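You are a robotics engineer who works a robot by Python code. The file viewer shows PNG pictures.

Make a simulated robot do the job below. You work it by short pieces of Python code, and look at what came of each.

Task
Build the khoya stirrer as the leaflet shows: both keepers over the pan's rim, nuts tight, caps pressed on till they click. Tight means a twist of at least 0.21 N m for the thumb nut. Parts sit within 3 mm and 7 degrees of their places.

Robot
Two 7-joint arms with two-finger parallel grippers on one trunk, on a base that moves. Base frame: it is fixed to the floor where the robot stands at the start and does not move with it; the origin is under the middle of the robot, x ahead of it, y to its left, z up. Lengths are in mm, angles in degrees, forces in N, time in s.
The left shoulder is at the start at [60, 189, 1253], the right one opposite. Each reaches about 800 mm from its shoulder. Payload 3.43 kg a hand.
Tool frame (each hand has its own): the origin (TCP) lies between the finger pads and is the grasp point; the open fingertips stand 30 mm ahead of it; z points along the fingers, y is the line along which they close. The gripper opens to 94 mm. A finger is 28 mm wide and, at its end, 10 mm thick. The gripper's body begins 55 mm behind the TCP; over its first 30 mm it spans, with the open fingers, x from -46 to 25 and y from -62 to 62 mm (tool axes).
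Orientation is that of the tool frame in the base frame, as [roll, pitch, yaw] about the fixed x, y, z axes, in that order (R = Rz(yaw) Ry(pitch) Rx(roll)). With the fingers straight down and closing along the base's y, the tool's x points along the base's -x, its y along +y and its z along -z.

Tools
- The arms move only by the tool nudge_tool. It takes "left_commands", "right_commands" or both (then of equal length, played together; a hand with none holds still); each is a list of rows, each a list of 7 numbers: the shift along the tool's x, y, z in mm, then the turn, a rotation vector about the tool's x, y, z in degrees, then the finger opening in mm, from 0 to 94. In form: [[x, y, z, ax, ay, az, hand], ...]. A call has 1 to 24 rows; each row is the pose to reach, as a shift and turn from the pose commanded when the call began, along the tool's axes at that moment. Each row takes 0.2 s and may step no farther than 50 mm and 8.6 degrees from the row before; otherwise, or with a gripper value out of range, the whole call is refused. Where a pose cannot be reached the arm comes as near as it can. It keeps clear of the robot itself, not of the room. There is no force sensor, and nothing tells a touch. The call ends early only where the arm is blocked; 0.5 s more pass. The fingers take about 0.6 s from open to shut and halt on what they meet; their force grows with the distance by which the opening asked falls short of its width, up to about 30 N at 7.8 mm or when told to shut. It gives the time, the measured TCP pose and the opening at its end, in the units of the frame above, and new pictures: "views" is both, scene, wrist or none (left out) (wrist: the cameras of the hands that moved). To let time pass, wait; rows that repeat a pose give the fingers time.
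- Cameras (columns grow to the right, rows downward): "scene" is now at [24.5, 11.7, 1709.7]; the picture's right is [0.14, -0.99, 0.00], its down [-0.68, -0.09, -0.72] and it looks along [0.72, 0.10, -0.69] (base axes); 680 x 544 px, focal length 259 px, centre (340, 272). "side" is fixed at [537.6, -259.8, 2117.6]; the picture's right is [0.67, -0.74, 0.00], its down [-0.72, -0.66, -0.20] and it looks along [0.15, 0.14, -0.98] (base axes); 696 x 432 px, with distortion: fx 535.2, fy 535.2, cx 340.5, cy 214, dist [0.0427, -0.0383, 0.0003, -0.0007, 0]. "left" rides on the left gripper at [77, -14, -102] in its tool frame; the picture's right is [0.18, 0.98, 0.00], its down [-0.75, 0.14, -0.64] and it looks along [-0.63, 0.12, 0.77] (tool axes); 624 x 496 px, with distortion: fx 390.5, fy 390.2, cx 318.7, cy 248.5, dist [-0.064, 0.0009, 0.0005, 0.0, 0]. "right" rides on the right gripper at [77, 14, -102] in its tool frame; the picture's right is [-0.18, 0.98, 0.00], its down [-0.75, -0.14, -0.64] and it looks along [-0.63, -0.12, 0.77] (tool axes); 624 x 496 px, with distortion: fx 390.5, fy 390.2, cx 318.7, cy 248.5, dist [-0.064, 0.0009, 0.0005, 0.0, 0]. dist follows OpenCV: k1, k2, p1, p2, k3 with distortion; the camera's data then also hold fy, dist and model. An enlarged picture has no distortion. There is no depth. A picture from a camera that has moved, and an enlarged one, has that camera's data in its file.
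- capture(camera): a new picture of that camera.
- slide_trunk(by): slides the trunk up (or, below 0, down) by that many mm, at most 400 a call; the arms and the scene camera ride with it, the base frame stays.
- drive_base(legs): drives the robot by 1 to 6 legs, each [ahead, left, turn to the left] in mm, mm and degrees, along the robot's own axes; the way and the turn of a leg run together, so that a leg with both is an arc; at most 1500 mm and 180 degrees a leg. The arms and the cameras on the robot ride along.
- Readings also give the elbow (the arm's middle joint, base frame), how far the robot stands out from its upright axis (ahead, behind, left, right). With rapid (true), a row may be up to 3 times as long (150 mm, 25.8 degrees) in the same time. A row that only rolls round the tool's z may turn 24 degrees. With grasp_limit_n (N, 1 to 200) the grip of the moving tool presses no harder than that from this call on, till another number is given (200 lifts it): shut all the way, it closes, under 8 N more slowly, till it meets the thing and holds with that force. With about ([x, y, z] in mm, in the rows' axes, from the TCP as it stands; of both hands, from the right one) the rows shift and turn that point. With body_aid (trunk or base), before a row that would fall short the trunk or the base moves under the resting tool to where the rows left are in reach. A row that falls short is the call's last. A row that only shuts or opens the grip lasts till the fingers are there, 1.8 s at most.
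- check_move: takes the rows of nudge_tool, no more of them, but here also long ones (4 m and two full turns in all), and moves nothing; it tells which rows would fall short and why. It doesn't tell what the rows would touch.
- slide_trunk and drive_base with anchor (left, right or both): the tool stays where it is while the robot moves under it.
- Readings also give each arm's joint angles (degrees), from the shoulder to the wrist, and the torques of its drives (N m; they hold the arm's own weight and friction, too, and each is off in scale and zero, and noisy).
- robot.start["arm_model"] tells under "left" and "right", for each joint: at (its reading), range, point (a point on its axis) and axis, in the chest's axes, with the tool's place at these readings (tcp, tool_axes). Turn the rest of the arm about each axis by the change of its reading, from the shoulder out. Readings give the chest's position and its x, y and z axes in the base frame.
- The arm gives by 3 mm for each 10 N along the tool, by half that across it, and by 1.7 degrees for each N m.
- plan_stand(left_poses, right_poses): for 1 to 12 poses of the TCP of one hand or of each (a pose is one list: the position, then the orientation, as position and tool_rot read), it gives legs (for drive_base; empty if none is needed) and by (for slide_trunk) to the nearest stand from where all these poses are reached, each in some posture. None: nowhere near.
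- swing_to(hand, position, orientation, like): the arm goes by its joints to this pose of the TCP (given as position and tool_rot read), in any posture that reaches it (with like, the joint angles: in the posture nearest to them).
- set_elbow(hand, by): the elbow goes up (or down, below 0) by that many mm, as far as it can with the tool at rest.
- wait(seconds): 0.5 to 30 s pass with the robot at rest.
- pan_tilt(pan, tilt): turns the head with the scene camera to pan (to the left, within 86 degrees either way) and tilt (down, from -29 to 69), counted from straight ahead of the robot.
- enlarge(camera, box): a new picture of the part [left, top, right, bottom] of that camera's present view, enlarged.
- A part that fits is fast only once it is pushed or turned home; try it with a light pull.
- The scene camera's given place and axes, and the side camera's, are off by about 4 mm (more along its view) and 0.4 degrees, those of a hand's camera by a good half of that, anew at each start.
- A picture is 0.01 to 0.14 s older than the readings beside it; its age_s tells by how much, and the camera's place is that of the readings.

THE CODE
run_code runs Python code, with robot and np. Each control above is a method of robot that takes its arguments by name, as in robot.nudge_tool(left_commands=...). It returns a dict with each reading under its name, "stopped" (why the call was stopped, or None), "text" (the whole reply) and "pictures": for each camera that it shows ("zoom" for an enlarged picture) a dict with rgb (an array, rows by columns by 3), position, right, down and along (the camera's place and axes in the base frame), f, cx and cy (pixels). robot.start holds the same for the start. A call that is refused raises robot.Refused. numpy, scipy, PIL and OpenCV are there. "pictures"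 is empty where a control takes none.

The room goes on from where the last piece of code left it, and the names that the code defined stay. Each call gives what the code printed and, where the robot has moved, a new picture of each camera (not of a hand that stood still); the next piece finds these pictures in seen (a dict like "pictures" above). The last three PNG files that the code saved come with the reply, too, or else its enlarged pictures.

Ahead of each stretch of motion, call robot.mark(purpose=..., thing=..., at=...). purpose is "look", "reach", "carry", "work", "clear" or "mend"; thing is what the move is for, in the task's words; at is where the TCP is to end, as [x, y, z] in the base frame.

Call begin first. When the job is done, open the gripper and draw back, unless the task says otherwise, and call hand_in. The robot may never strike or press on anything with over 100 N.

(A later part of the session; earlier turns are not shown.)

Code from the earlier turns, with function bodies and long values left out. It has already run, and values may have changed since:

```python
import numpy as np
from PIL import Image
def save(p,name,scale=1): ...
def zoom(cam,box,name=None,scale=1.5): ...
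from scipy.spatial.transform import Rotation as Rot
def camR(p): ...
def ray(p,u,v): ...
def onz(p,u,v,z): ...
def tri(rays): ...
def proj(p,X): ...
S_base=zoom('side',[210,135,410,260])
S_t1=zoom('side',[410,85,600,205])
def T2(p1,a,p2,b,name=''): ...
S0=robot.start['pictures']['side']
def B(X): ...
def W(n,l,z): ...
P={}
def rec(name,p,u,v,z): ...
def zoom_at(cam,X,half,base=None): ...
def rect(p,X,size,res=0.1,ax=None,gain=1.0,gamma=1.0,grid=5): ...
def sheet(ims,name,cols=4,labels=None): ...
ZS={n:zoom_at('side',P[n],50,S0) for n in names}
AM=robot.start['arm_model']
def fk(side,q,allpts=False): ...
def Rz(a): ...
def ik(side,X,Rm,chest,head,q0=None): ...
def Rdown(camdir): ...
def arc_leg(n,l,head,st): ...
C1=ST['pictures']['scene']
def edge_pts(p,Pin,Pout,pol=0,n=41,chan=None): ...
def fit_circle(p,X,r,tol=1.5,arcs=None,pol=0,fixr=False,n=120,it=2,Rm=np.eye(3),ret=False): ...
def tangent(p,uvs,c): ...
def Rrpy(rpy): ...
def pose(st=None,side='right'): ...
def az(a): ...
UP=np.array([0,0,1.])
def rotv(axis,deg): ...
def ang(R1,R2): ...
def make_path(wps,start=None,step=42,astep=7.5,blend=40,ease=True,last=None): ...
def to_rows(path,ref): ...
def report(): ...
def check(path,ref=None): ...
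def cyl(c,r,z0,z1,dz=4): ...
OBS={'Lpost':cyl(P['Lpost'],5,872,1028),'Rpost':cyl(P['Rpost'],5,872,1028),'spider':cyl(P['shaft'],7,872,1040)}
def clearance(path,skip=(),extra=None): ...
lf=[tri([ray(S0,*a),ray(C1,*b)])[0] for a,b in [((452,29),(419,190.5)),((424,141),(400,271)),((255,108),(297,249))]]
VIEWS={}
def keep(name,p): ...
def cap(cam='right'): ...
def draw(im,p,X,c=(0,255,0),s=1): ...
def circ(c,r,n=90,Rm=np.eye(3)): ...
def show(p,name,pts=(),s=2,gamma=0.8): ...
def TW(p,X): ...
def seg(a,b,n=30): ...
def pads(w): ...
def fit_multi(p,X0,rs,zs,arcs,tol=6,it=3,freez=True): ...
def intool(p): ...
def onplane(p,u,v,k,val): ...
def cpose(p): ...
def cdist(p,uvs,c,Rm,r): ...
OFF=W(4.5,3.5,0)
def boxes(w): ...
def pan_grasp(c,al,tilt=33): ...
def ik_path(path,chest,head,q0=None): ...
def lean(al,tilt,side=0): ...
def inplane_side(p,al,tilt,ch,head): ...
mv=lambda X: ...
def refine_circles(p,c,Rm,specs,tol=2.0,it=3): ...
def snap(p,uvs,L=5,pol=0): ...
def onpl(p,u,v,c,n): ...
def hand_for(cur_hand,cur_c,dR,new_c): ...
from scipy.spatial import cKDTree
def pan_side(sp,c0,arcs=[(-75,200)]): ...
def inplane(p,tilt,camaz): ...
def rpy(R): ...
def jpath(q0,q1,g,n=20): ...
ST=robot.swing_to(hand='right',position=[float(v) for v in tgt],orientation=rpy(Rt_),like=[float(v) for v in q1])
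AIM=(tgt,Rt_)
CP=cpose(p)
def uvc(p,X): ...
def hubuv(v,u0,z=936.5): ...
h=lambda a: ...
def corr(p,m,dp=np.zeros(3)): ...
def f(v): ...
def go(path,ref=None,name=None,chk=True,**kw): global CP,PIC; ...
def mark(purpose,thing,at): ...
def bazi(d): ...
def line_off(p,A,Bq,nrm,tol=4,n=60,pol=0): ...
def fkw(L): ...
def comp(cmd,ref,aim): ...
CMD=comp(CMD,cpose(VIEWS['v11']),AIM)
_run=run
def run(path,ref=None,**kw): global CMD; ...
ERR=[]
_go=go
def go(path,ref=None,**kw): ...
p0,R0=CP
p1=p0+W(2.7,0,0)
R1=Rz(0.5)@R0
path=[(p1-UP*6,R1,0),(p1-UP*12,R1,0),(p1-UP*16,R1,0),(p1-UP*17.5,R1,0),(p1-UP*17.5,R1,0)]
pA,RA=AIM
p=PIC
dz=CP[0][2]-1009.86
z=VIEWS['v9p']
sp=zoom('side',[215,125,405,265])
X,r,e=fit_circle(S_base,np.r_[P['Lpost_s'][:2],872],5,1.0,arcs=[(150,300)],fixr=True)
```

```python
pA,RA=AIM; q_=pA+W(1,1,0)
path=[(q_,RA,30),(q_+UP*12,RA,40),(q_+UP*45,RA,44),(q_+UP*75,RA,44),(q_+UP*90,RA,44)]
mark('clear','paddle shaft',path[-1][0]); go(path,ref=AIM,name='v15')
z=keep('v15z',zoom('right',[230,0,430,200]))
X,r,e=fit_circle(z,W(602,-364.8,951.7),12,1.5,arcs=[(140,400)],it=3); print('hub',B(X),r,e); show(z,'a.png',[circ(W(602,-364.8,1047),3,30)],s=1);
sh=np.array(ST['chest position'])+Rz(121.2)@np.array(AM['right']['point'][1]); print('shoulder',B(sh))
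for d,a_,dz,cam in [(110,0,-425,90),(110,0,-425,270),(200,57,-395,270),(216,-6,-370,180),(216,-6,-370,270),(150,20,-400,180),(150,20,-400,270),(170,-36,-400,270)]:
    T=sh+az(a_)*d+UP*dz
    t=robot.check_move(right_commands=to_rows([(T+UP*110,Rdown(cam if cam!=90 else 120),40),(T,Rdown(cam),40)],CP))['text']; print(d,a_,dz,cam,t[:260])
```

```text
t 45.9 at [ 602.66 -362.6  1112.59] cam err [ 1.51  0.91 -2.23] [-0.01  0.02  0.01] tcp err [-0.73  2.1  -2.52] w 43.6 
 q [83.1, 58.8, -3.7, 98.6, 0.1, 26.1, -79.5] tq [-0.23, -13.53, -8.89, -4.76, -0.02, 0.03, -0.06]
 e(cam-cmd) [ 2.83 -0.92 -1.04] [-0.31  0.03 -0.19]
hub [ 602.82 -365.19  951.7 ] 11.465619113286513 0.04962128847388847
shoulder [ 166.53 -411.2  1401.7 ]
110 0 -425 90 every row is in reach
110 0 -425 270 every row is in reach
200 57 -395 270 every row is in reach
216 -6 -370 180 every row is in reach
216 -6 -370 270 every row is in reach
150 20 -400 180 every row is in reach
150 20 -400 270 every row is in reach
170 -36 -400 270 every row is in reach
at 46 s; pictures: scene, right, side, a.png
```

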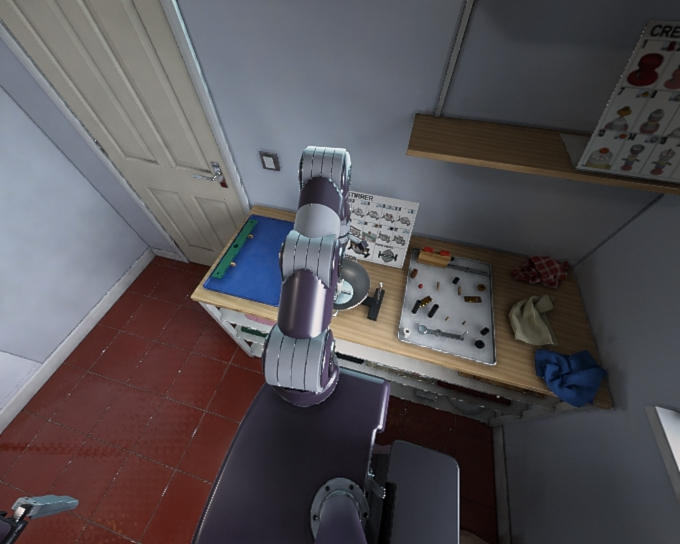

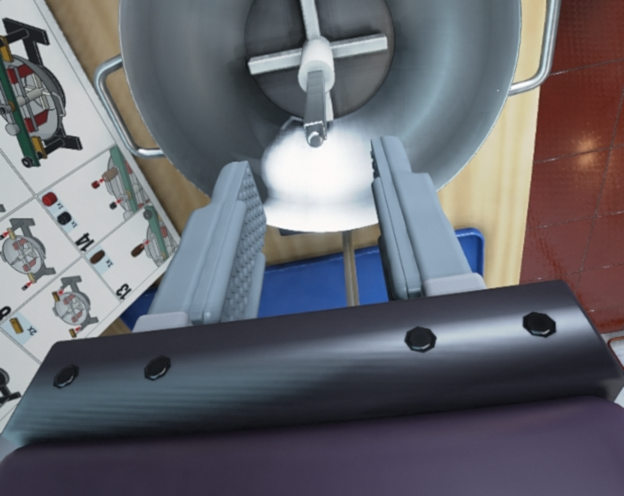

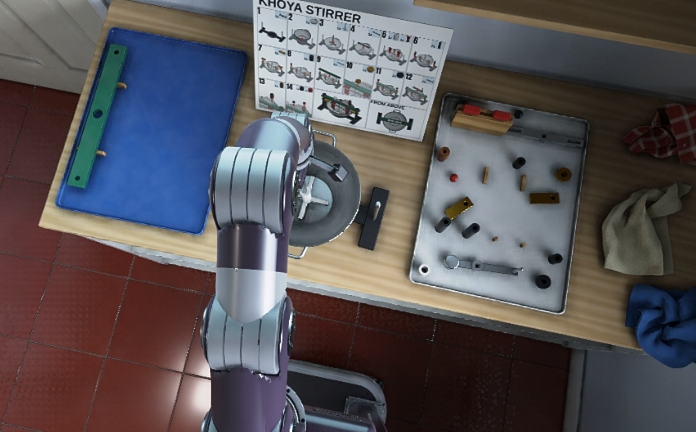

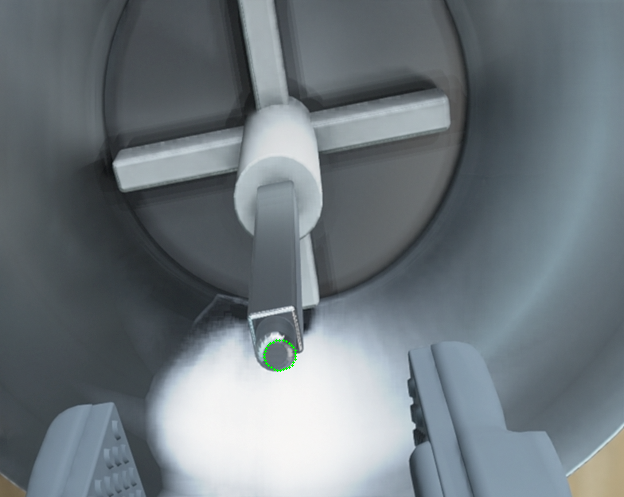

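```python
SHAFT=W(602.5,-365,1047.2); OBS['shaft']=cyl(SHAFT,7,950,1047)
def drive_to(n,l,head=121.2):
    global ST,CP,CMD,PIC
    def T(st): return np.array(st['chest position']),Rz(st['robot x, y, heading'][2])
    c0=CP; e_loc=(c0[1].T@(CMD[0]-c0[0]),c0[1].T@CMD[1])
    ST=robot.drive_base(legs=[arc_leg(n,l,head,ST)]); x,y,hd=ST['robot x, y, heading']
    print('drive',ST['stopped'],'cut' if 'cut short' in ST['text'] else '',B([x,y,0]),hd,'stands out',ST['stands out'])
    PIC=keep(f'w{len(VIEWS)}',cap()); CP=cpose(PIC); CMD=(CP[0]+CP[1]@e_loc[0],CP[1]@e_loc[1]); print('hand',B(CP[0]))
def trunk(by):
    global ST,CP,CMD,PIC
    c0=CP; e_loc=(c0[1].T@(CMD[0]-c0[0]),c0[1].T@CMD[1])
    ST=robot.slide_trunk(by=by); PIC=keep(f'w{len(VIEWS)}',cap()); CP=cpose(PIC); CMD=(CP[0]+CP[1]@e_loc[0],CP[1]@e_loc[1]); print('trunk',ST['stopped'],ST['chest position'][2],'hand',B(CP[0]))
mark('reach','blade arm',W(866,-862,897))
drive_to(186,-723)
sb=zoom('side',[330,280,560,432],'a.png',1.3)
keep('v16',PIC); show(PIC,'b.png',s=1);
```

```text
drive stopped in leg 1: the robot was blocked (the scanner: something stands in an arm's way); the commanded pose is now the measured one  [ 173.84 -705.96    0.  ] 121.3 stands out [428.0, 259.0, 258.0, 674.0]
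hand [ 801.12 -595.96 1113.15]
at 53 s; pictures: scene, right, left, side, a.png, b.png
```

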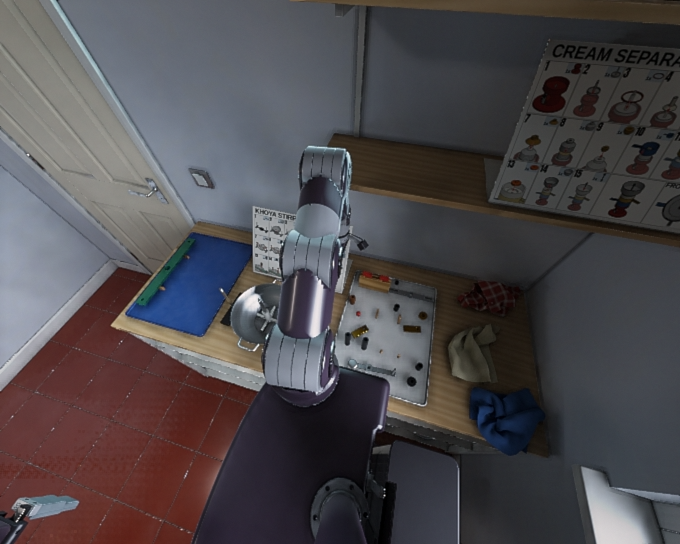

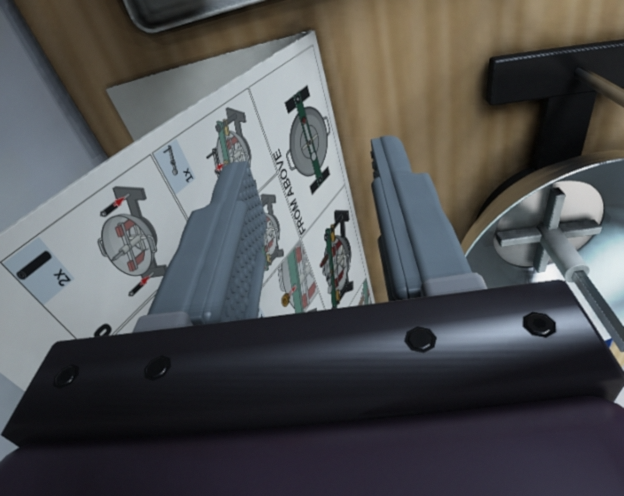

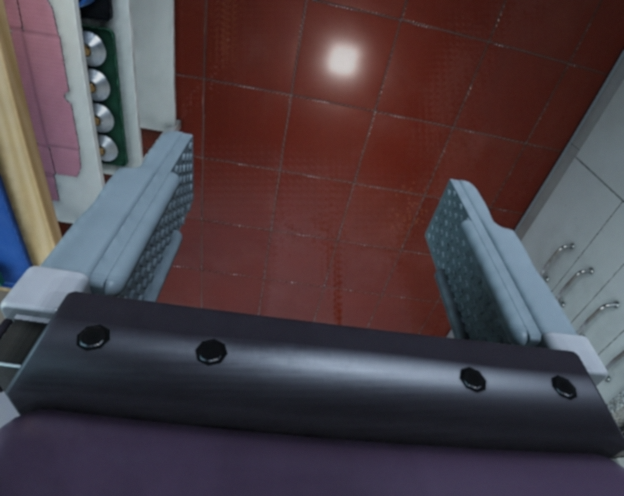

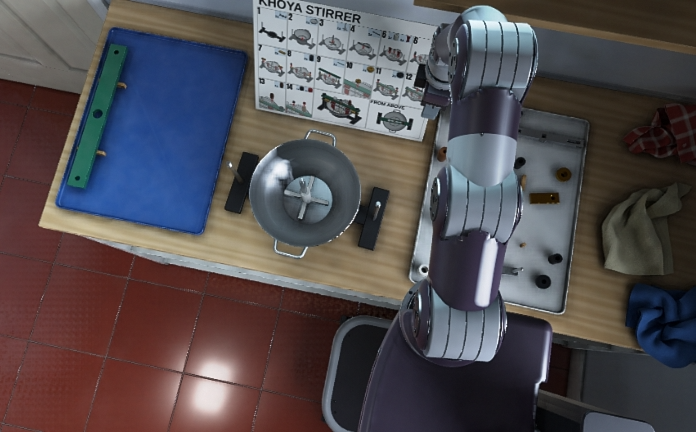

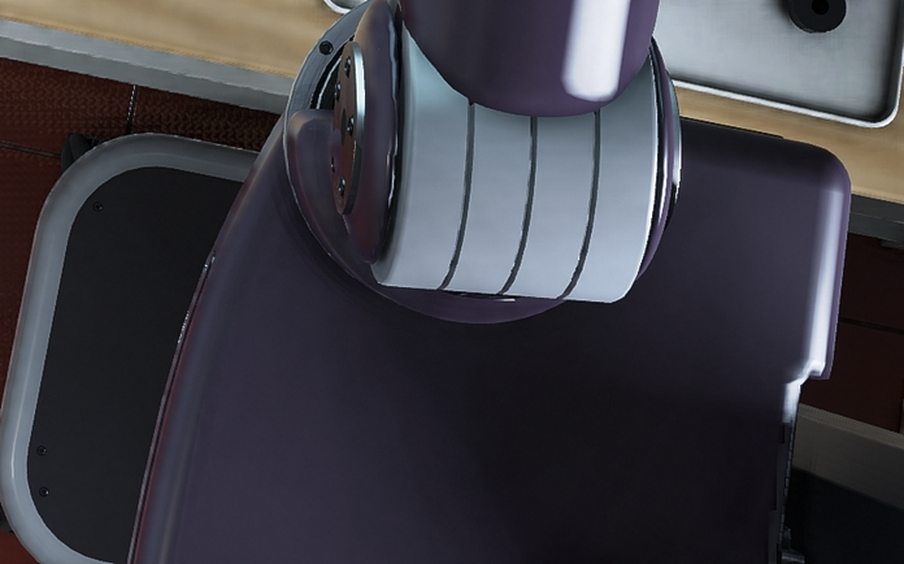

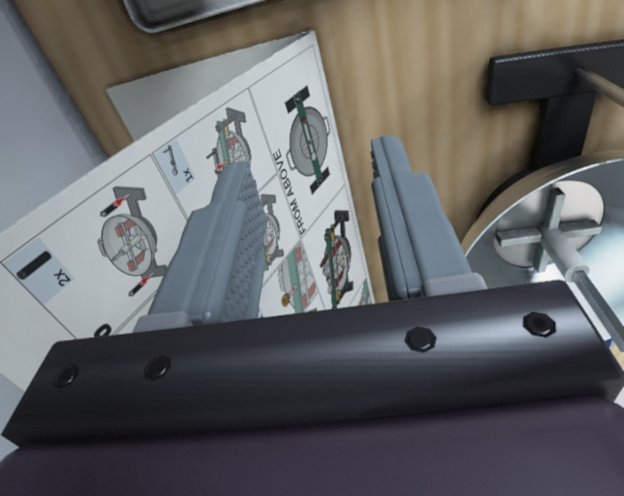

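```python
cs=zoom('scene',[320,110,520,270],'a.png',1.3); ss=zoom('side',[390,0,696,100],'b.png',1.3)
print(cs['position'])
C2=cap('scene')
# front-left corner from the side camera and the earlier scene picture
for uv in [(406,116),(405,124)]:
    for us in [(413.5,4.5),(415,0.5)]:
        X,e=tri([ray(C1,*uv),ray(S0,*us)]); print(uv,us,B(X),e)
Image.fromarray(C1['rgb'][60:140,390:470]).resize((640,640),Image.BICUBIC).save('c.png')
```

```text
[ 597.8 -511.5 1842.5]
(406, 116) (413.5, 4.5) [ 782.2  -517.67 1431.97] [1.59, 1.59]
(406, 116) (415, 0.5) [ 791.39 -518.21 1428.05] [1.0, 1.0]
(405, 124) (413.5, 4.5) [ 797.87 -518.53 1408.46] [1.91, 1.91]
(405, 124) (415, 0.5) [ 807.64 -519.1  1404.04] [1.31, 1.31]
at 53 s; pictures: a.png, b.png, c.png
```

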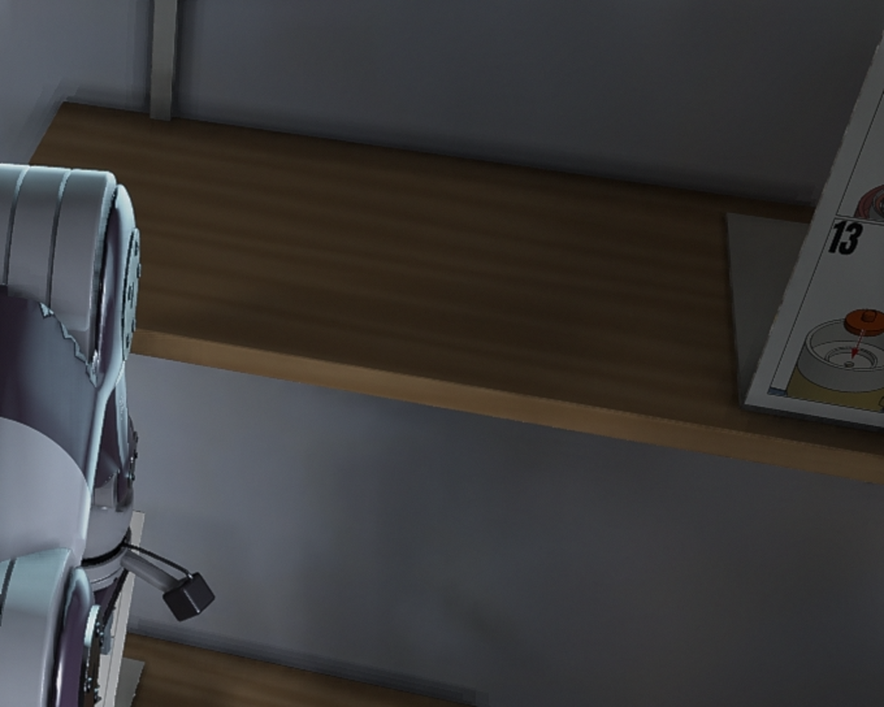

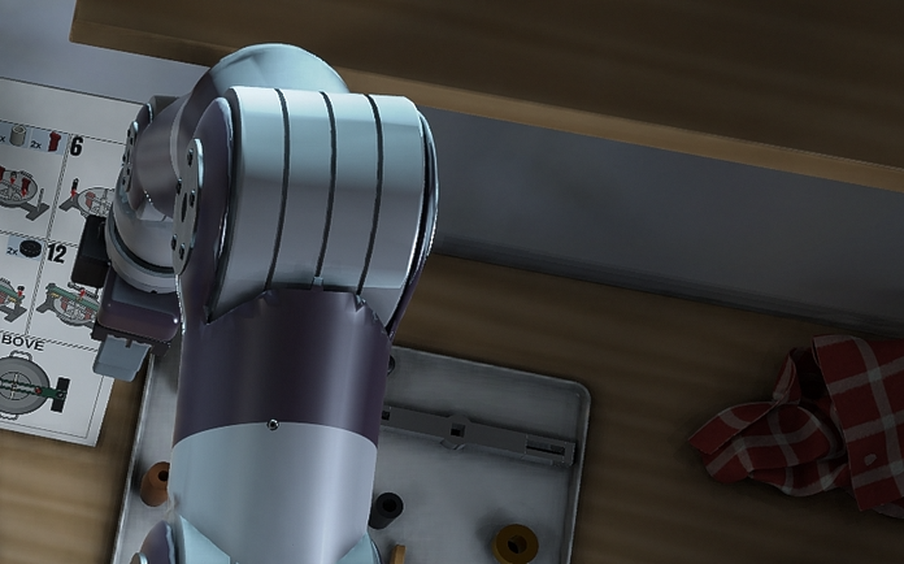

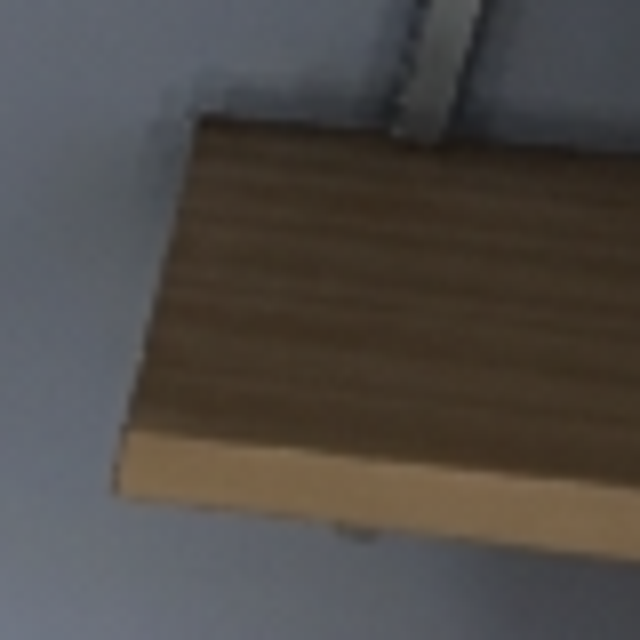

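```python
Xb,e=tri([ray(C1,403.9,121.2),ray(ss,70/1.3,41/1.3)]); print('bottom corner',B(Xb),e)
Xt,e=tri([ray(C1,405.2,113.3),ray(ss,76/1.3,7/1.3)]); print('top corner',B(Xt),e)
sb_=B(Xb); zs=sb_[2]; ns=sb_[0]+3
print('edge line',B(onz(ss,900/1.3,190/1.3,zs)),B(onz(cs,880/1.3,482/1.3,zs)),B(onz(cs,140/1.3,355/1.3,zs)))
OBS['shelf']=np.array([W(n,l,z) for n in np.arange(ns,1060,15) for l in np.arange(-1400,sb_[1]+10,15) for z in (zs,zs+24)])
OBS['bracket']=np.array([W(n,-600,z) for n in np.arange(ns+40,1060,10) for z in np.arange(zs-30,zs,10)])
def arm_clear(path,names=('shelf','bracket','leaflet'),q0=None,dz=0):
    ch=np.array(ST['chest position'])+UP*dz; hd=ST['robot x, y, heading'][2]; o=ik_path(path,ch,hd,q0); best={}
    for i,(q,e) in enumerate(o):
        _,_,pts=fk('right',q,True); pts=ch+pts@Rz(hd).T
        S=np.vstack([seg(pts[3],pts[4],5),seg(pts[4],pts[5],8),seg(pts[5],pts[6],3)]); rad=np.r_[[58]*5,np.linspace(55,45,8),[48]*3]
        for k in names:
            d=(cKDTree(OBS[k]).query(S)[0]-rad).min()
            if k not in best or d<best[k][0]: best[k]=(round(float(d)),i)
    Q=np.array([q for q,e in o]); print('arm',best,'ik err',round(max(e for q,e in o),1),'q end',Q[-1].round(),'j6',Q[:,5].min().round(),Q[:,5].max().round(),'j7',Q[:,6].min().round(),Q[:,6].max().round())
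arm_clear([(*CP,44)]); print(B(ST['right_elbow']),ST['right_joint angles'])
CMD=(CP[0].copy(),CP[1].copy())
sh=np.array(ST['chest position'])+Rz(121.3)@np.array(AM['right']['point'][1]); print('shoulder',B(sh))
for dz in (0,-70,-100,-140):
    for nm,T in [('arm',W(866,-862,895)),('arm hover',W(866,-862,1000)),('bladeR',W(866,-768,980)),('blade up',W(866,-768,1075)),('nut2',W(902,-688,897)),('L',W(614,-200,1135)),('keep2',W(712,-905,897)),('bush',W(776,-949,900))]:
        q,e=ik('right',T,Rdown(200),np.array(ST['chest position'])+UP*dz,121.3); print(nm,round(e,1),q[[0,5]].round(),end=' | ')
    print()
```

```text
bottom corner [ 791.79 -516.76 1416.87] [0.13, 0.13]
top corner [ 802.43 -516.24 1428.62] [0.06, 0.06]
edge line [ 790.42 -917.92 1416.87] [  788.03 -1037.85  1416.87] [ 790.09 -634.28 1416.87]
arm {'shelf': (-9, 0), 'bracket': (13, 0), 'leaflet': (125, 0)} ik err 0.0 q end [ 83.  60.  -4.  98.  -0.  27. -79.] j6 27.0 27.0 j7 -79.0 -79.0
[ 646.33 -615.9  1543.4 ] [83.1, 58.9, -3.8, 98.6, 0.2, 26.2, -79.5]
shoulder [ 363.71 -647.25 1402.2 ]
arm 22.8 [113.  49.] | arm hover 0.0 [113.  51.] | bladeR 0.0 [104.  41.] | blade up 0.0 [104.  42.] | nut2 17.8 [94. 50.] | L 0.0 [29. 45.] | keep2 0.0 [127.  21.] | bush 0.0 [126.  47.] | 
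arm 0.8 [113.  55.] | arm hover 0.0 [113.  50.] | bladeR 0.0 [104.  41.] | blade up 0.0 [104.  47.] | nut2 0.0 [94. 51.] | L 0.0 [29. 52.] | keep2 0.0 [127.  21.] | bush 0.0 [126.  39.] | 
arm 0.0 [113.  51.] | arm hover 0.0 [113.  51.] | bladeR 0.0 [104.  43.] | blade up 0.0 [104.  50.] | nut2 0.0 [94. 48.] | L 0.0 [29. 55.] | keep2 0.0 [127.  22.] | bush 0.0 [126.  39.] | 
arm 0.0 [113.  50.] | arm hover 0.0 [113.  54.] | bladeR 0.0 [104.  45.] | blade up 0.0 [104.  54.] | nut2 0.0 [94. 48.] | L 8.0 [29. 55.] | keep2 0.0 [127.  23.] | bush 0.0 [126.  40.] |
at 53 s; pictures: none, as the robot has not moved
```

```python
p=VIEWS['v16']
lfh=[x+OFF for x in lf]
c1=onz(p,313,31,861); print('leaflet bottom right',B(c1),B(lfh[1]))
o,d=ray(p,0,237); Y,e=tri([(o,d),(c1,(lfh[0]-lfh[1])/np.linalg.norm(lfh[0]-lfh[1]))]); print(B(Y),e)
OBS['leaflet']=np.array([lfh[1]+a*(lfh[2]-lfh[1])+b*(lfh[0]-lfh[1]) for a in np.linspace(0,1,88) for b in np.linspace(0,1,60)])
def boxpts(n0,n1,l0,l1,z0,z1,s=5): return np.array([W(n,l,z) for n in np.r_[np.arange(n0,n1,s),n1] for l in np.r_[np.arange(l0,l1,s),l1] for z in np.r_[np.arange(z0,z1,2*s),z1]])
OBS['rack']=boxpts(852,880,-800,-668,866,952); OBS['bladeL']=boxpts(860,874,-717,-681,950,966); OBS['bladeR']=boxpts(859,873,-786,-750,950,966)
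PARTS={'grip':(13,915),'short1':(11,899),'short2':(11,899),'bush':(17,889),'capK':(9,885),'capR':(9,885),'nut1':(16,885),'nut2':(16,885),'long1':(11,951),'long2':(11,951),'white':(13,895)}
for k,(r_,zt) in PARTS.items(): OBS[k]=cyl(P[k]+W(4,3,0),r_,866,zt,8)
GRIP=44
clearance([(CP[0]-UP*100,CP[1],44)])
Rh=Rdown(270); HOV=W(866,-862,965)
pa=make_path([(W(815,-720,1022),Rh,40),(W(860,-850,1005),Rh,36),(HOV,Rh,36)],start=(CP[0]-UP*100,CP[1],44),blend=30)
_ST=ST; ST=dict(ST); ST['right_position']=CP[0]-UP*100; clearance(pa); ST=_ST; arm_clear(pa,dz=-100)
```

```text
leaflet bottom right [ 801.6  -610.71  861.  ] [ 805.97 -611.48  860.87]
[ 920.98 -610.36 1102.01] [5.99, 5.99]
{'leaflet': (24.7, 'f2b', 0)}
{'leaflet': (24.5, 'f2b', 0), 'rack': (26.1, 'f2', 6), 'bladeL': (25.4, 'f2', 3), 'bladeR': (15.8, 'f2', 5)}
arm {'shelf': (21, 2), 'bracket': (54, 0), 'leaflet': (81, 0)} ik err 0.0 q end [ 113.   86.  -12.   57.   -0.   49. -113.] j6 27.0 49.0 j7 -113.0 -83.0
at 53 s; pictures: none, as the robot has not moved
```

```python
mark('reach','blade arm',W(866,-862,897))
trunk(-100)
pa=make_path([(W(797,-720,1012),Rh,40),(W(835,-852,998),Rh,36),(HOV+UP*8,Rh,36),(HOV,Rh,36)],start=(*CP,44),blend=30)
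clearance(pa); arm_clear(pa)
go(pa,name='v17')
z=keep('v17z',zoom('right',[200,0,440,240])); show(z,'a.png',gamma=0.6);
```

```text
trunk None 1300.8 hand [ 800.98 -596.43 1014.56]
{'leaflet': (27.1, 'f2b', 0), 'rack': (19.4, 'f2', 6), 'bladeL': (30.2, 'f2', 3), 'bladeR': (10.8, 'f2', 5)}
arm {'shelf': (25, 0), 'bracket': (56, 0), 'leaflet': (84, 0)} ik err 0.0 q end [ 113.   86.  -12.   58.   -0.   48. -113.] j6 26.0 48.0 j7 -113.0 -83.0
t 57.2 at [ 866.38 -865.14  963.62] cam err [ 0.38 -3.14 -1.38] [ 0.23 -0.05  0.05] tcp err [-1.76 -3.13 -2.  ] w 36.8 
 q [113.3, 84.4, -9.5, 57.0, 0.2, 47.7, -113.7] tq [-0.12, -16.26, -10.6, -6.57, -0.08, 0.03, -0.04]
 e(cam-cmd) [ 0.38 -3.14 -1.38] [ 0.23 -0.05  0.05]
at 57 s; pictures: scene, right, left, side, a.png
```

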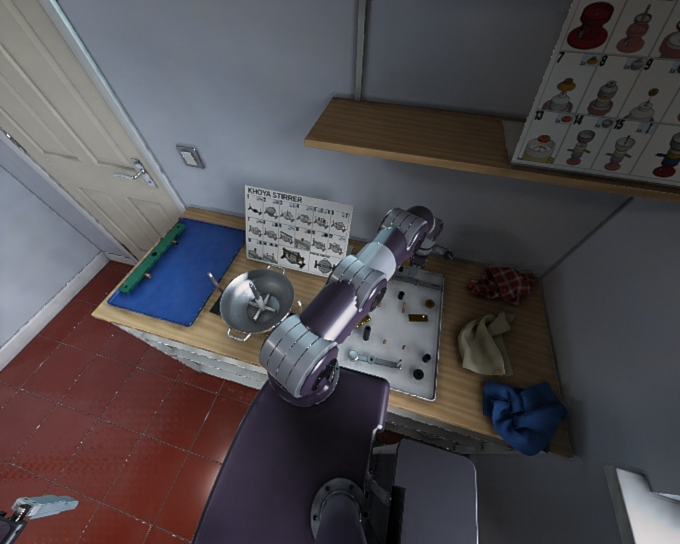

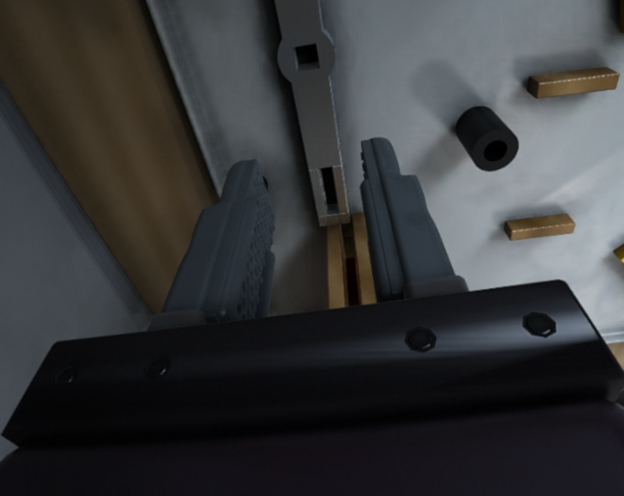

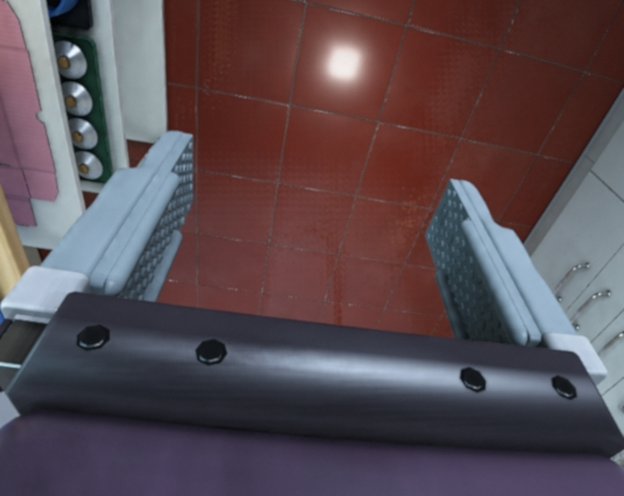

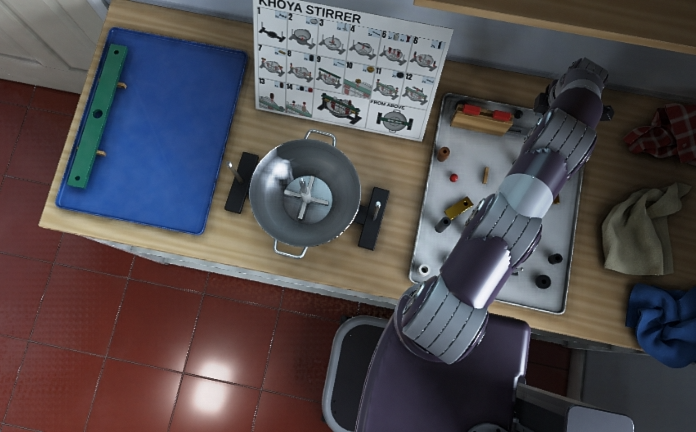

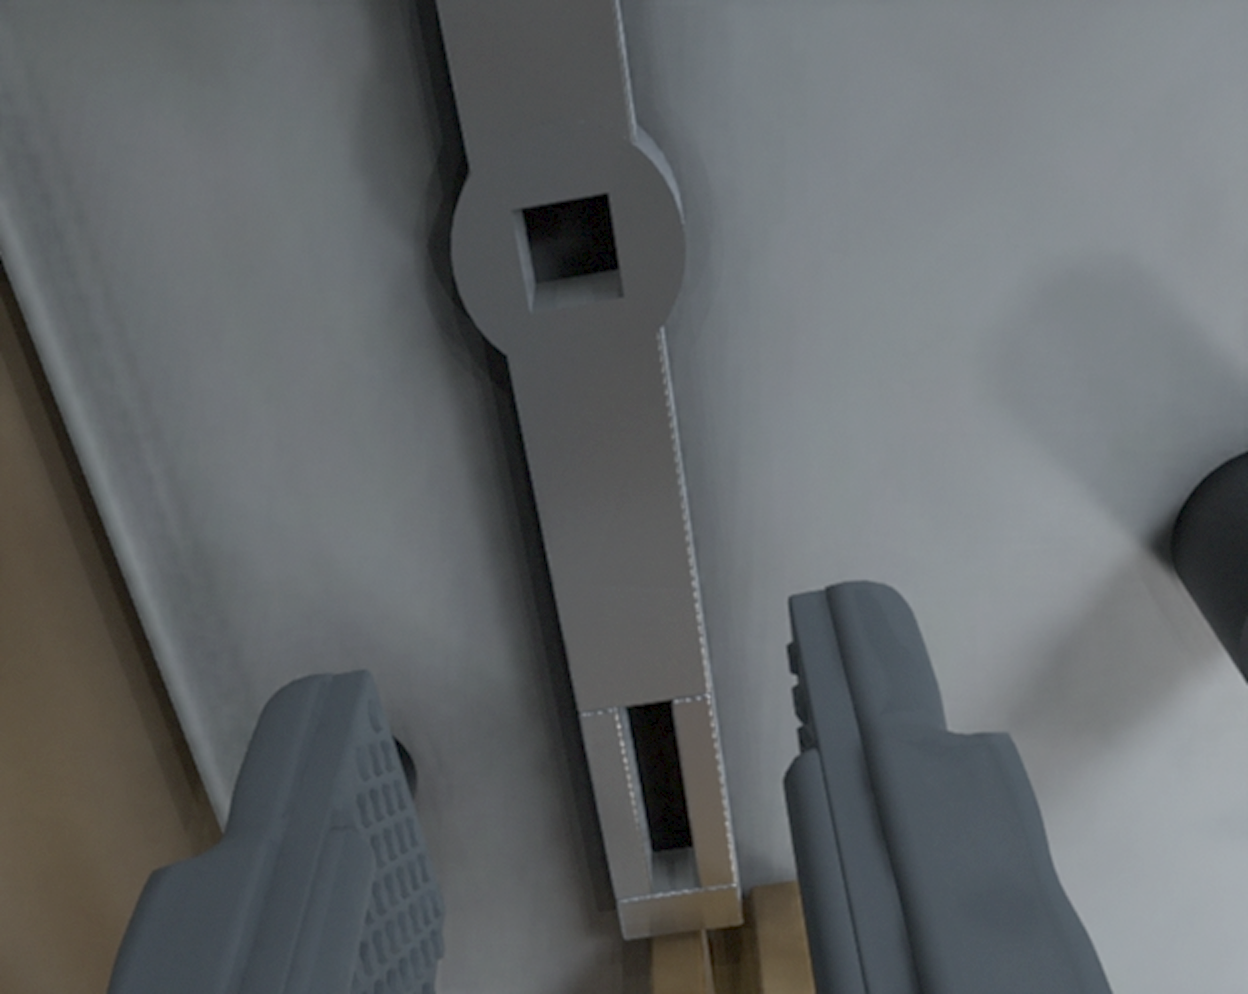

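```python
z=VIEWS['v17z']
def quad(p,uvs,zz): 
    Q=np.array([onz(p,*h(uv),zz) for uv in uvs]); return Q
def zbyr(p,X0,r_true,tol=1.0,arcs=None,pol=0):
    X,r,e=fit_circle(p,X0,r_true,tol,arcs=arcs,it=3,pol=pol); o=p['position']; return o+(X-o)*r_true/r,r,e
SR={}
for n,r0,arcs in [('arm',13,[(-40,40)]),('short1',11,[(-100,80)]),('short1',5.5,None),('long1',5.5,None),('long1',11,[(-100,100)]),('long2',11,[(-100,100)]),('white',13,[(-120,90)]),('white',7.5,None),('bush',17,[(-120,60)]),('bush',7.5,None),('nut1',5.25,None),('crank',13,[(-60,60),(120,140)]),('keep1',5.75,None),('keep2',5.75,None),('br_mid',12,None),('br_near',6,None),('grip',4.5,None),('grip',12,[(-120,80)])]:
    X,r,e=fit_circle(ZS[n],P[n],r0,0.8,arcs=arcs,it=2); print(n,B(X),round(r,2),round(e,2)); SR[n]=X
for zz in (876,879,882):
    X,r,e=fit_circle(z,onz(z,284,125,zz),13,1,arcs=[(-40,40),(145,175)],it=3); Q=quad(z,[(512,210),(608,193),(624,296),(530,312)],zz)
    print('hub',B(X),round(r,2),'sq',B(Q.mean(0)),np.linalg.norm(Q-np.roll(Q,1,0),axis=1),'end',B(onz(z,*h((682,929)),zz)), 'slot',B(onz(z,*h((648,703)),zz)),B(onz(z,*h((672,890)),zz)))
z2=keep('v17s',zoom('right',[440,80,560,176]))
for zz in (893,896,899):
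    X,r,e=fit_circle(z2,onz(VIEWS['v17'],495,150,zz),11,1.0,arcs=[(30,240)],it=3); X2,r2,e2=fit_circle(z2,X,5.5,0.8); print('short1',B(X),round(r,2),round(r2,2))
print('side arm end',B(onz(S_t1,1262/2,425/2,882)),'slot',B(onz(S_t1,1146/2,397/2,882)),B(onz(S_t1,1240/2,413/2,882)))
```

```text
arm [ 861.9  -896.97  882.  ] 13.08 0.01
short1 [ 781.21 -845.64  899.  ] 10.97 0.01
short1 [ 781.31 -845.64  899.  ] 5.49 0.01
long1 [ 591.3  -686.42  951.  ] 5.49 0.01
long1 [ 591.23 -686.41  951.  ] 10.96 0.02
long2 [ 590.   -751.29  951.  ] 10.94 0.01
white [ 484.52 -664.95  895.  ] 13.03 0.01
white [ 484.58 -664.99  895.  ] 7.59 0.01
bush [ 772.54 -952.5   889.  ] 16.83 0.01
bush [ 772.62 -952.5   889.  ] 7.66 0.02
nut1 [ 511.94 -936.96  885.  ] 5.31 0.01
crank [ 518.14 -783.79  888.  ] 12.96 0.01
keep1 [ 660.54 -737.37  878.  ] 5.61 0.02
keep2 [ 714.47 -937.81  878.  ] 5.93 0.04
br_mid [706.12 174.34 887.  ] 11.98 0.02
br_near [541.04 174.74 887.  ] 5.85 0.01
grip [ 764.87 -663.52  915.  ] 4.49 0.01
grip [ 764.8  -663.54  915.  ] 11.92 0.01
hub [ 865.46 -898.44  876.  ] 13.14 sq [ 865.38 -898.46  876.  ] [10.7  10.72 10.7  10.9 ] end [ 867.89 -803.56  876.  ] slot [ 866.34 -841.77  876.  ] [ 868.2  -810.89  876.  ]
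hub [ 865.22 -899.14  879.  ] 12.94 sq [ 865.14 -899.15  879.  ] [10.53 10.55 10.53 10.73] end [ 867.61 -805.76  879.  ] slot [ 866.09 -843.37  879.  ] [ 867.91 -812.97  879.  ]
hub [ 864.98 -899.83  882.  ] 12.73 sq [ 864.9  -899.85  882.  ] [10.36 10.38 10.36 10.55] end [ 867.33 -807.96  882.  ] slot [ 865.84 -844.96  882.  ] [ 867.63 -815.05  882.  ]
short1 [ 783.02 -845.17  893.  ] 11.12 5.63
short1 [ 784.2  -846.86  896.  ] 10.92 5.54
short1 [ 785.37 -848.56  899.  ] 10.73 5.44
side arm end [ 860.49 -992.14  882.  ] slot [ 862.81 -953.03  882.  ] [ 863.28 -984.49  882.  ]
at 57 s; pictures: 162_zoom.png
```

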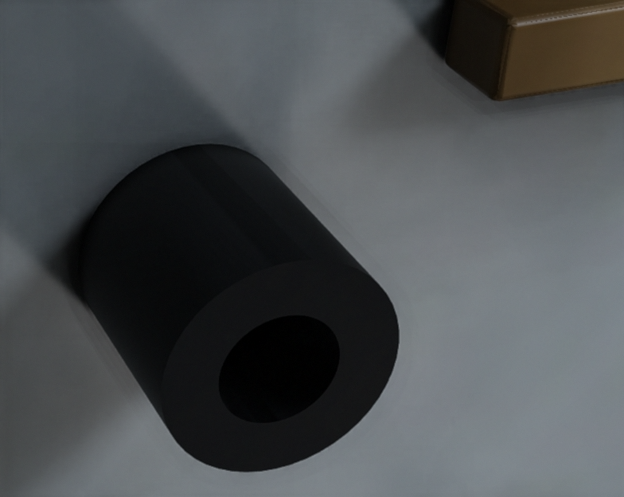

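```python
TRAY=864.5
HUB=W(865.35,-898.5,876.5); aa=88.5; Rg=Rdown(aa+180); G=HUB+az(aa)*35; G[2]=TRAY+2.0+30
def descend(G,R,g,start=None,h0=25,fin=(12,5,1.5,0)):
    """straight in from the present pose, easing off over the last rows"""
    st=(*CP,GRIP) if start is None else start
    pa=make_path([(G+UP*h0,R,g)],start=st,step=30,ease=False,blend=5)
    return pa+[(G+UP*d,R,g) for d in fin]
pa=descend(G,Rg,32); clearance(pa)
mark('reach','blade arm',G); go(pa,name='v18')
z=keep('v18z',zoom('right',[200,0,440,260])); show(z,'a.png',[circ(HUB,13)],gamma=0.6);
```

```text
{'rack': (17.1, 'body', 4), 'bladeR': (21.8, 'body2', 5), 'short1': (32.5, 'f1b', 5), 'capK': (15.4, 'f2b', 5)}
t 59.2 at [ 863.36 -860.66  895.85] cam err [-2.9   2.85 -0.65] [-0.11 -0.13  0.  ] tcp err [-4.14  2.23 -0.9 ] w 32.0 
 q [113.0, 96.1, -9.1, 45.3, 0.2, 47.7, -111.8] tq [0.18, -16.73, -10.25, -5.97, -0.06, -0.06, -0.08]
 e(cam-cmd) [-2.25 -0.24 -2.03] [ 0.12 -0.18  0.05]
at 59 s; pictures: scene, right, side, a.png
```

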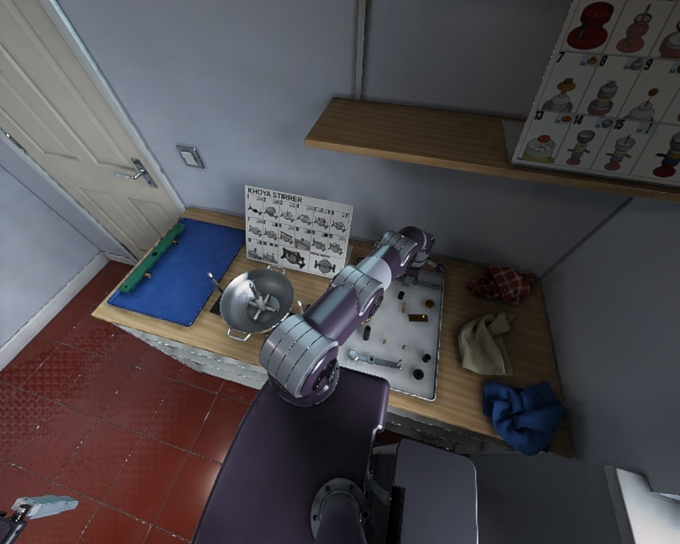

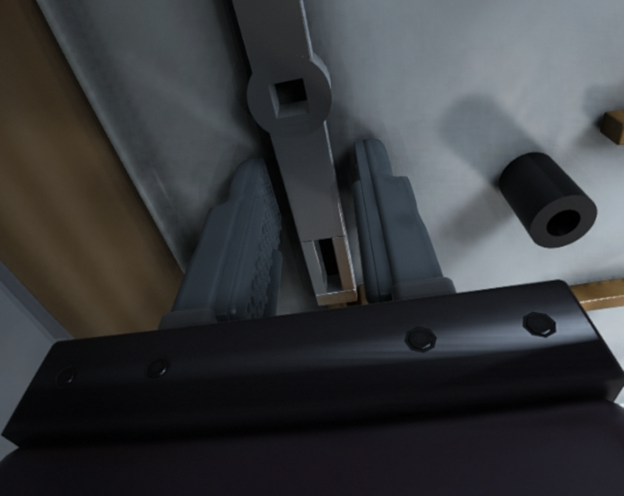

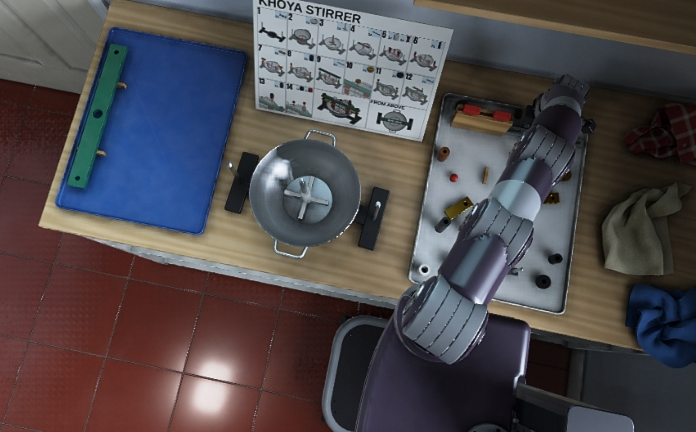

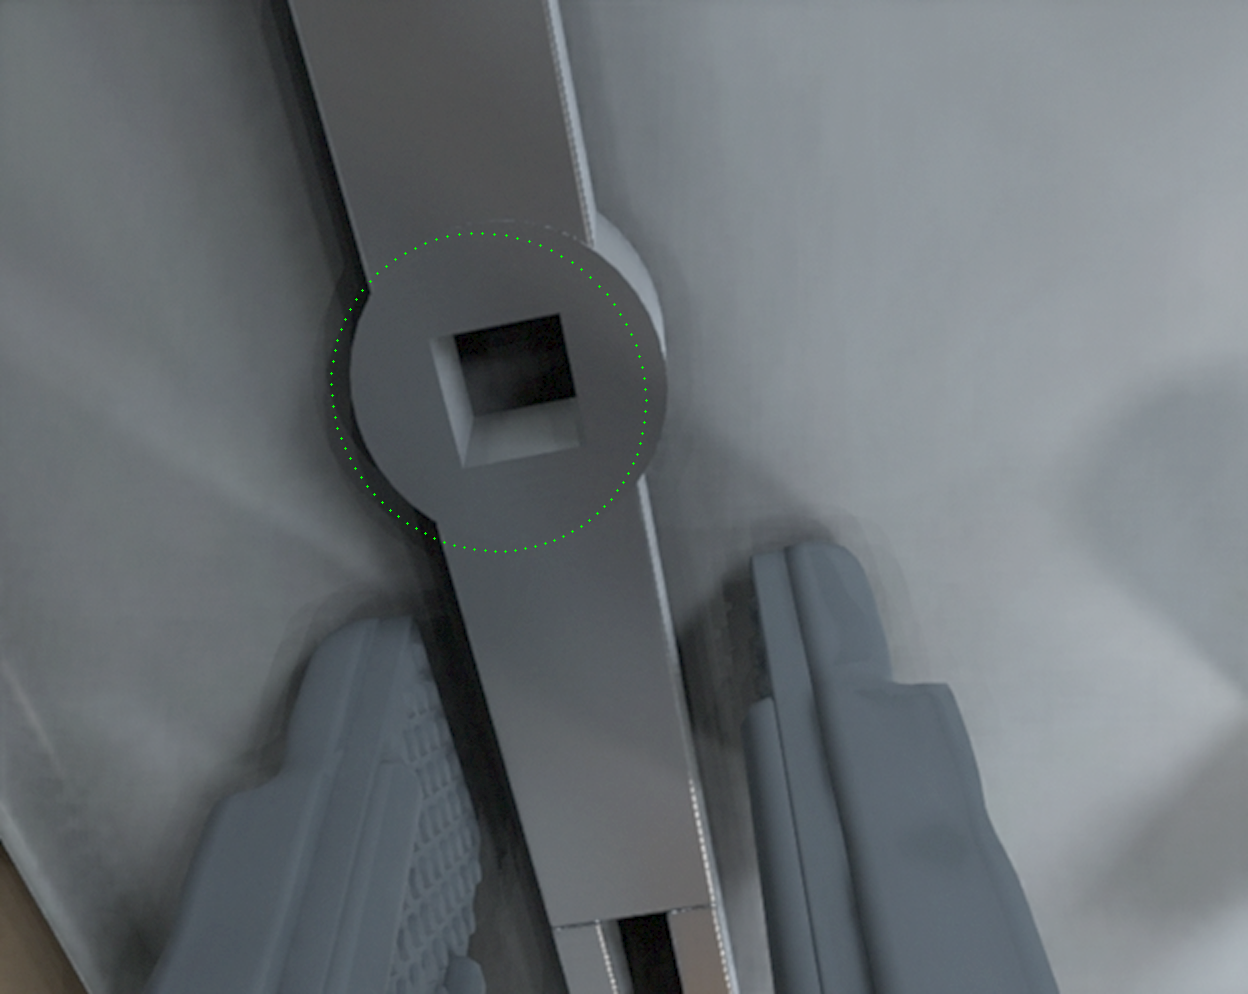

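```python
z=VIEWS['v18z']; print('rack foot',B(onz(VIEWS['v17z'],*h((775,885)),TRAY)))
X,r,e=fit_circle(z,onz(z,254,193,876.5),13,1,arcs=[(-40,40),(150,175)],it=3); print(B(X),r)
p0,R0=CP; hub_t=R0.T@(X-p0); print('hub in tool',hub_t)
pc_=p0+R0[:,1]*hub_t[1]*0.8
def held_clear(path,Pt,skip=()):
    dense=[]; prev=CP[0]
    for p_,R,g in path:
        dense+=[(prev+(p_-prev)*t,R) for t in (.25,.5,.75,1)]; prev=p_
    out={}
    for k in OBS:
        if k in skip: continue
        t=cKDTree(OBS[k]); d=[t.query(p_+Pt@R.T)[0].min() for p_,R in dense]
        if min(d)<30: out[k]=(round(min(d),1),int(np.argmin(d))//4)
    print('held',out)
Rp=Rdown(265.6); T=SHAFT-Rp[:,0]*hub_t[0]; T[2]=1047.2+10+hub_t[2]+12
pa=[(pc_,R0,24),(pc_,R0,0),(pc_+UP*5,R0,0)]
pa+=make_path([(pc_+W(-2,-3,22),R0,0),(pc_+W(-25,-10,65),R0,0),(W(770,-820,1030),R0,0),(W(670,-620,1112),Rp,0),(T+W(0,-40,25),Rp,0),(T+UP*14,Rp,0)],start=pa[-1],blend=20)+[(T+UP*6,Rp,0),(T+UP*2,Rp,0),(T,Rp,0)]
Pt=np.array([[hub_t[0]+x,y,hub_t[2]+z_] for x in np.linspace(-95,95,39) for y in (-9,9) for z_ in (0,12)])
held_clear(pa,Pt); GRIP=18; clearance([(a,b,18) for a,b,c in pa]); arm_clear(pa); print(len(pa))
```

```text
rack foot [ 853.3 -800.9  864.5]
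[ 863.52 -898.97  876.5 ] 13.063981693657391
hub in tool [38.34 -1.2  19.26]
held {'shaft': (np.float64(10.5), 24), 'rack': (np.float64(3.7), 2), 'bladeR': (np.float64(26.8), 5), 'capK': (np.float64(27.2), 2)}
{'shaft': (22.2, 'f1', 24), 'rack': (14.5, 'body', 2), 'bladeR': (19.7, 'body2', 1), 'short1': (34.0, 'f1b', 3), 'capK': (16.3, 'f2b', 0)}
arm {'shelf': (46, 6), 'bracket': (129, 11), 'leaflet': (206, 0)} ik err 0.0 q end [ 37.  42.   1. 108.  -0.  29. -32.] j6 19.0 49.0 j7 -113.0 -32.0
25
at 59 s; pictures: none, as the robot has not moved
```

```python
pa=pa[:-3]+[(T+UP*5,Rp,0),(T,Rp,0)]
mark('carry','blade arm',np.r_[T[:2],983]); go(pa,name='v19')
z=keep('v19z',zoom('right',[215,20,375,150])); show(z,'a.png',[circ(SHAFT,3,30)],gamma=0.7);
```

```text
t 65.5 at [ 606.47 -325.6  1088.94] cam err [1.03 1.17 0.48] [-0.35 -0.02 -0.02] tcp err [-0.6   1.62  0.54] w 17.6 
 q [37.0, 39.5, 6.3, 104.9, 0.4, 29.3, -33.2] tq [0.23, -12.41, -8.59, -4.61, -0.04, 0.07, -0.08]
 e(cam-cmd) [-1.17  0.57 -0.44] [-0.24 -0.21  0.03]
at 66 s; pictures: scene, right, side, a.png
```

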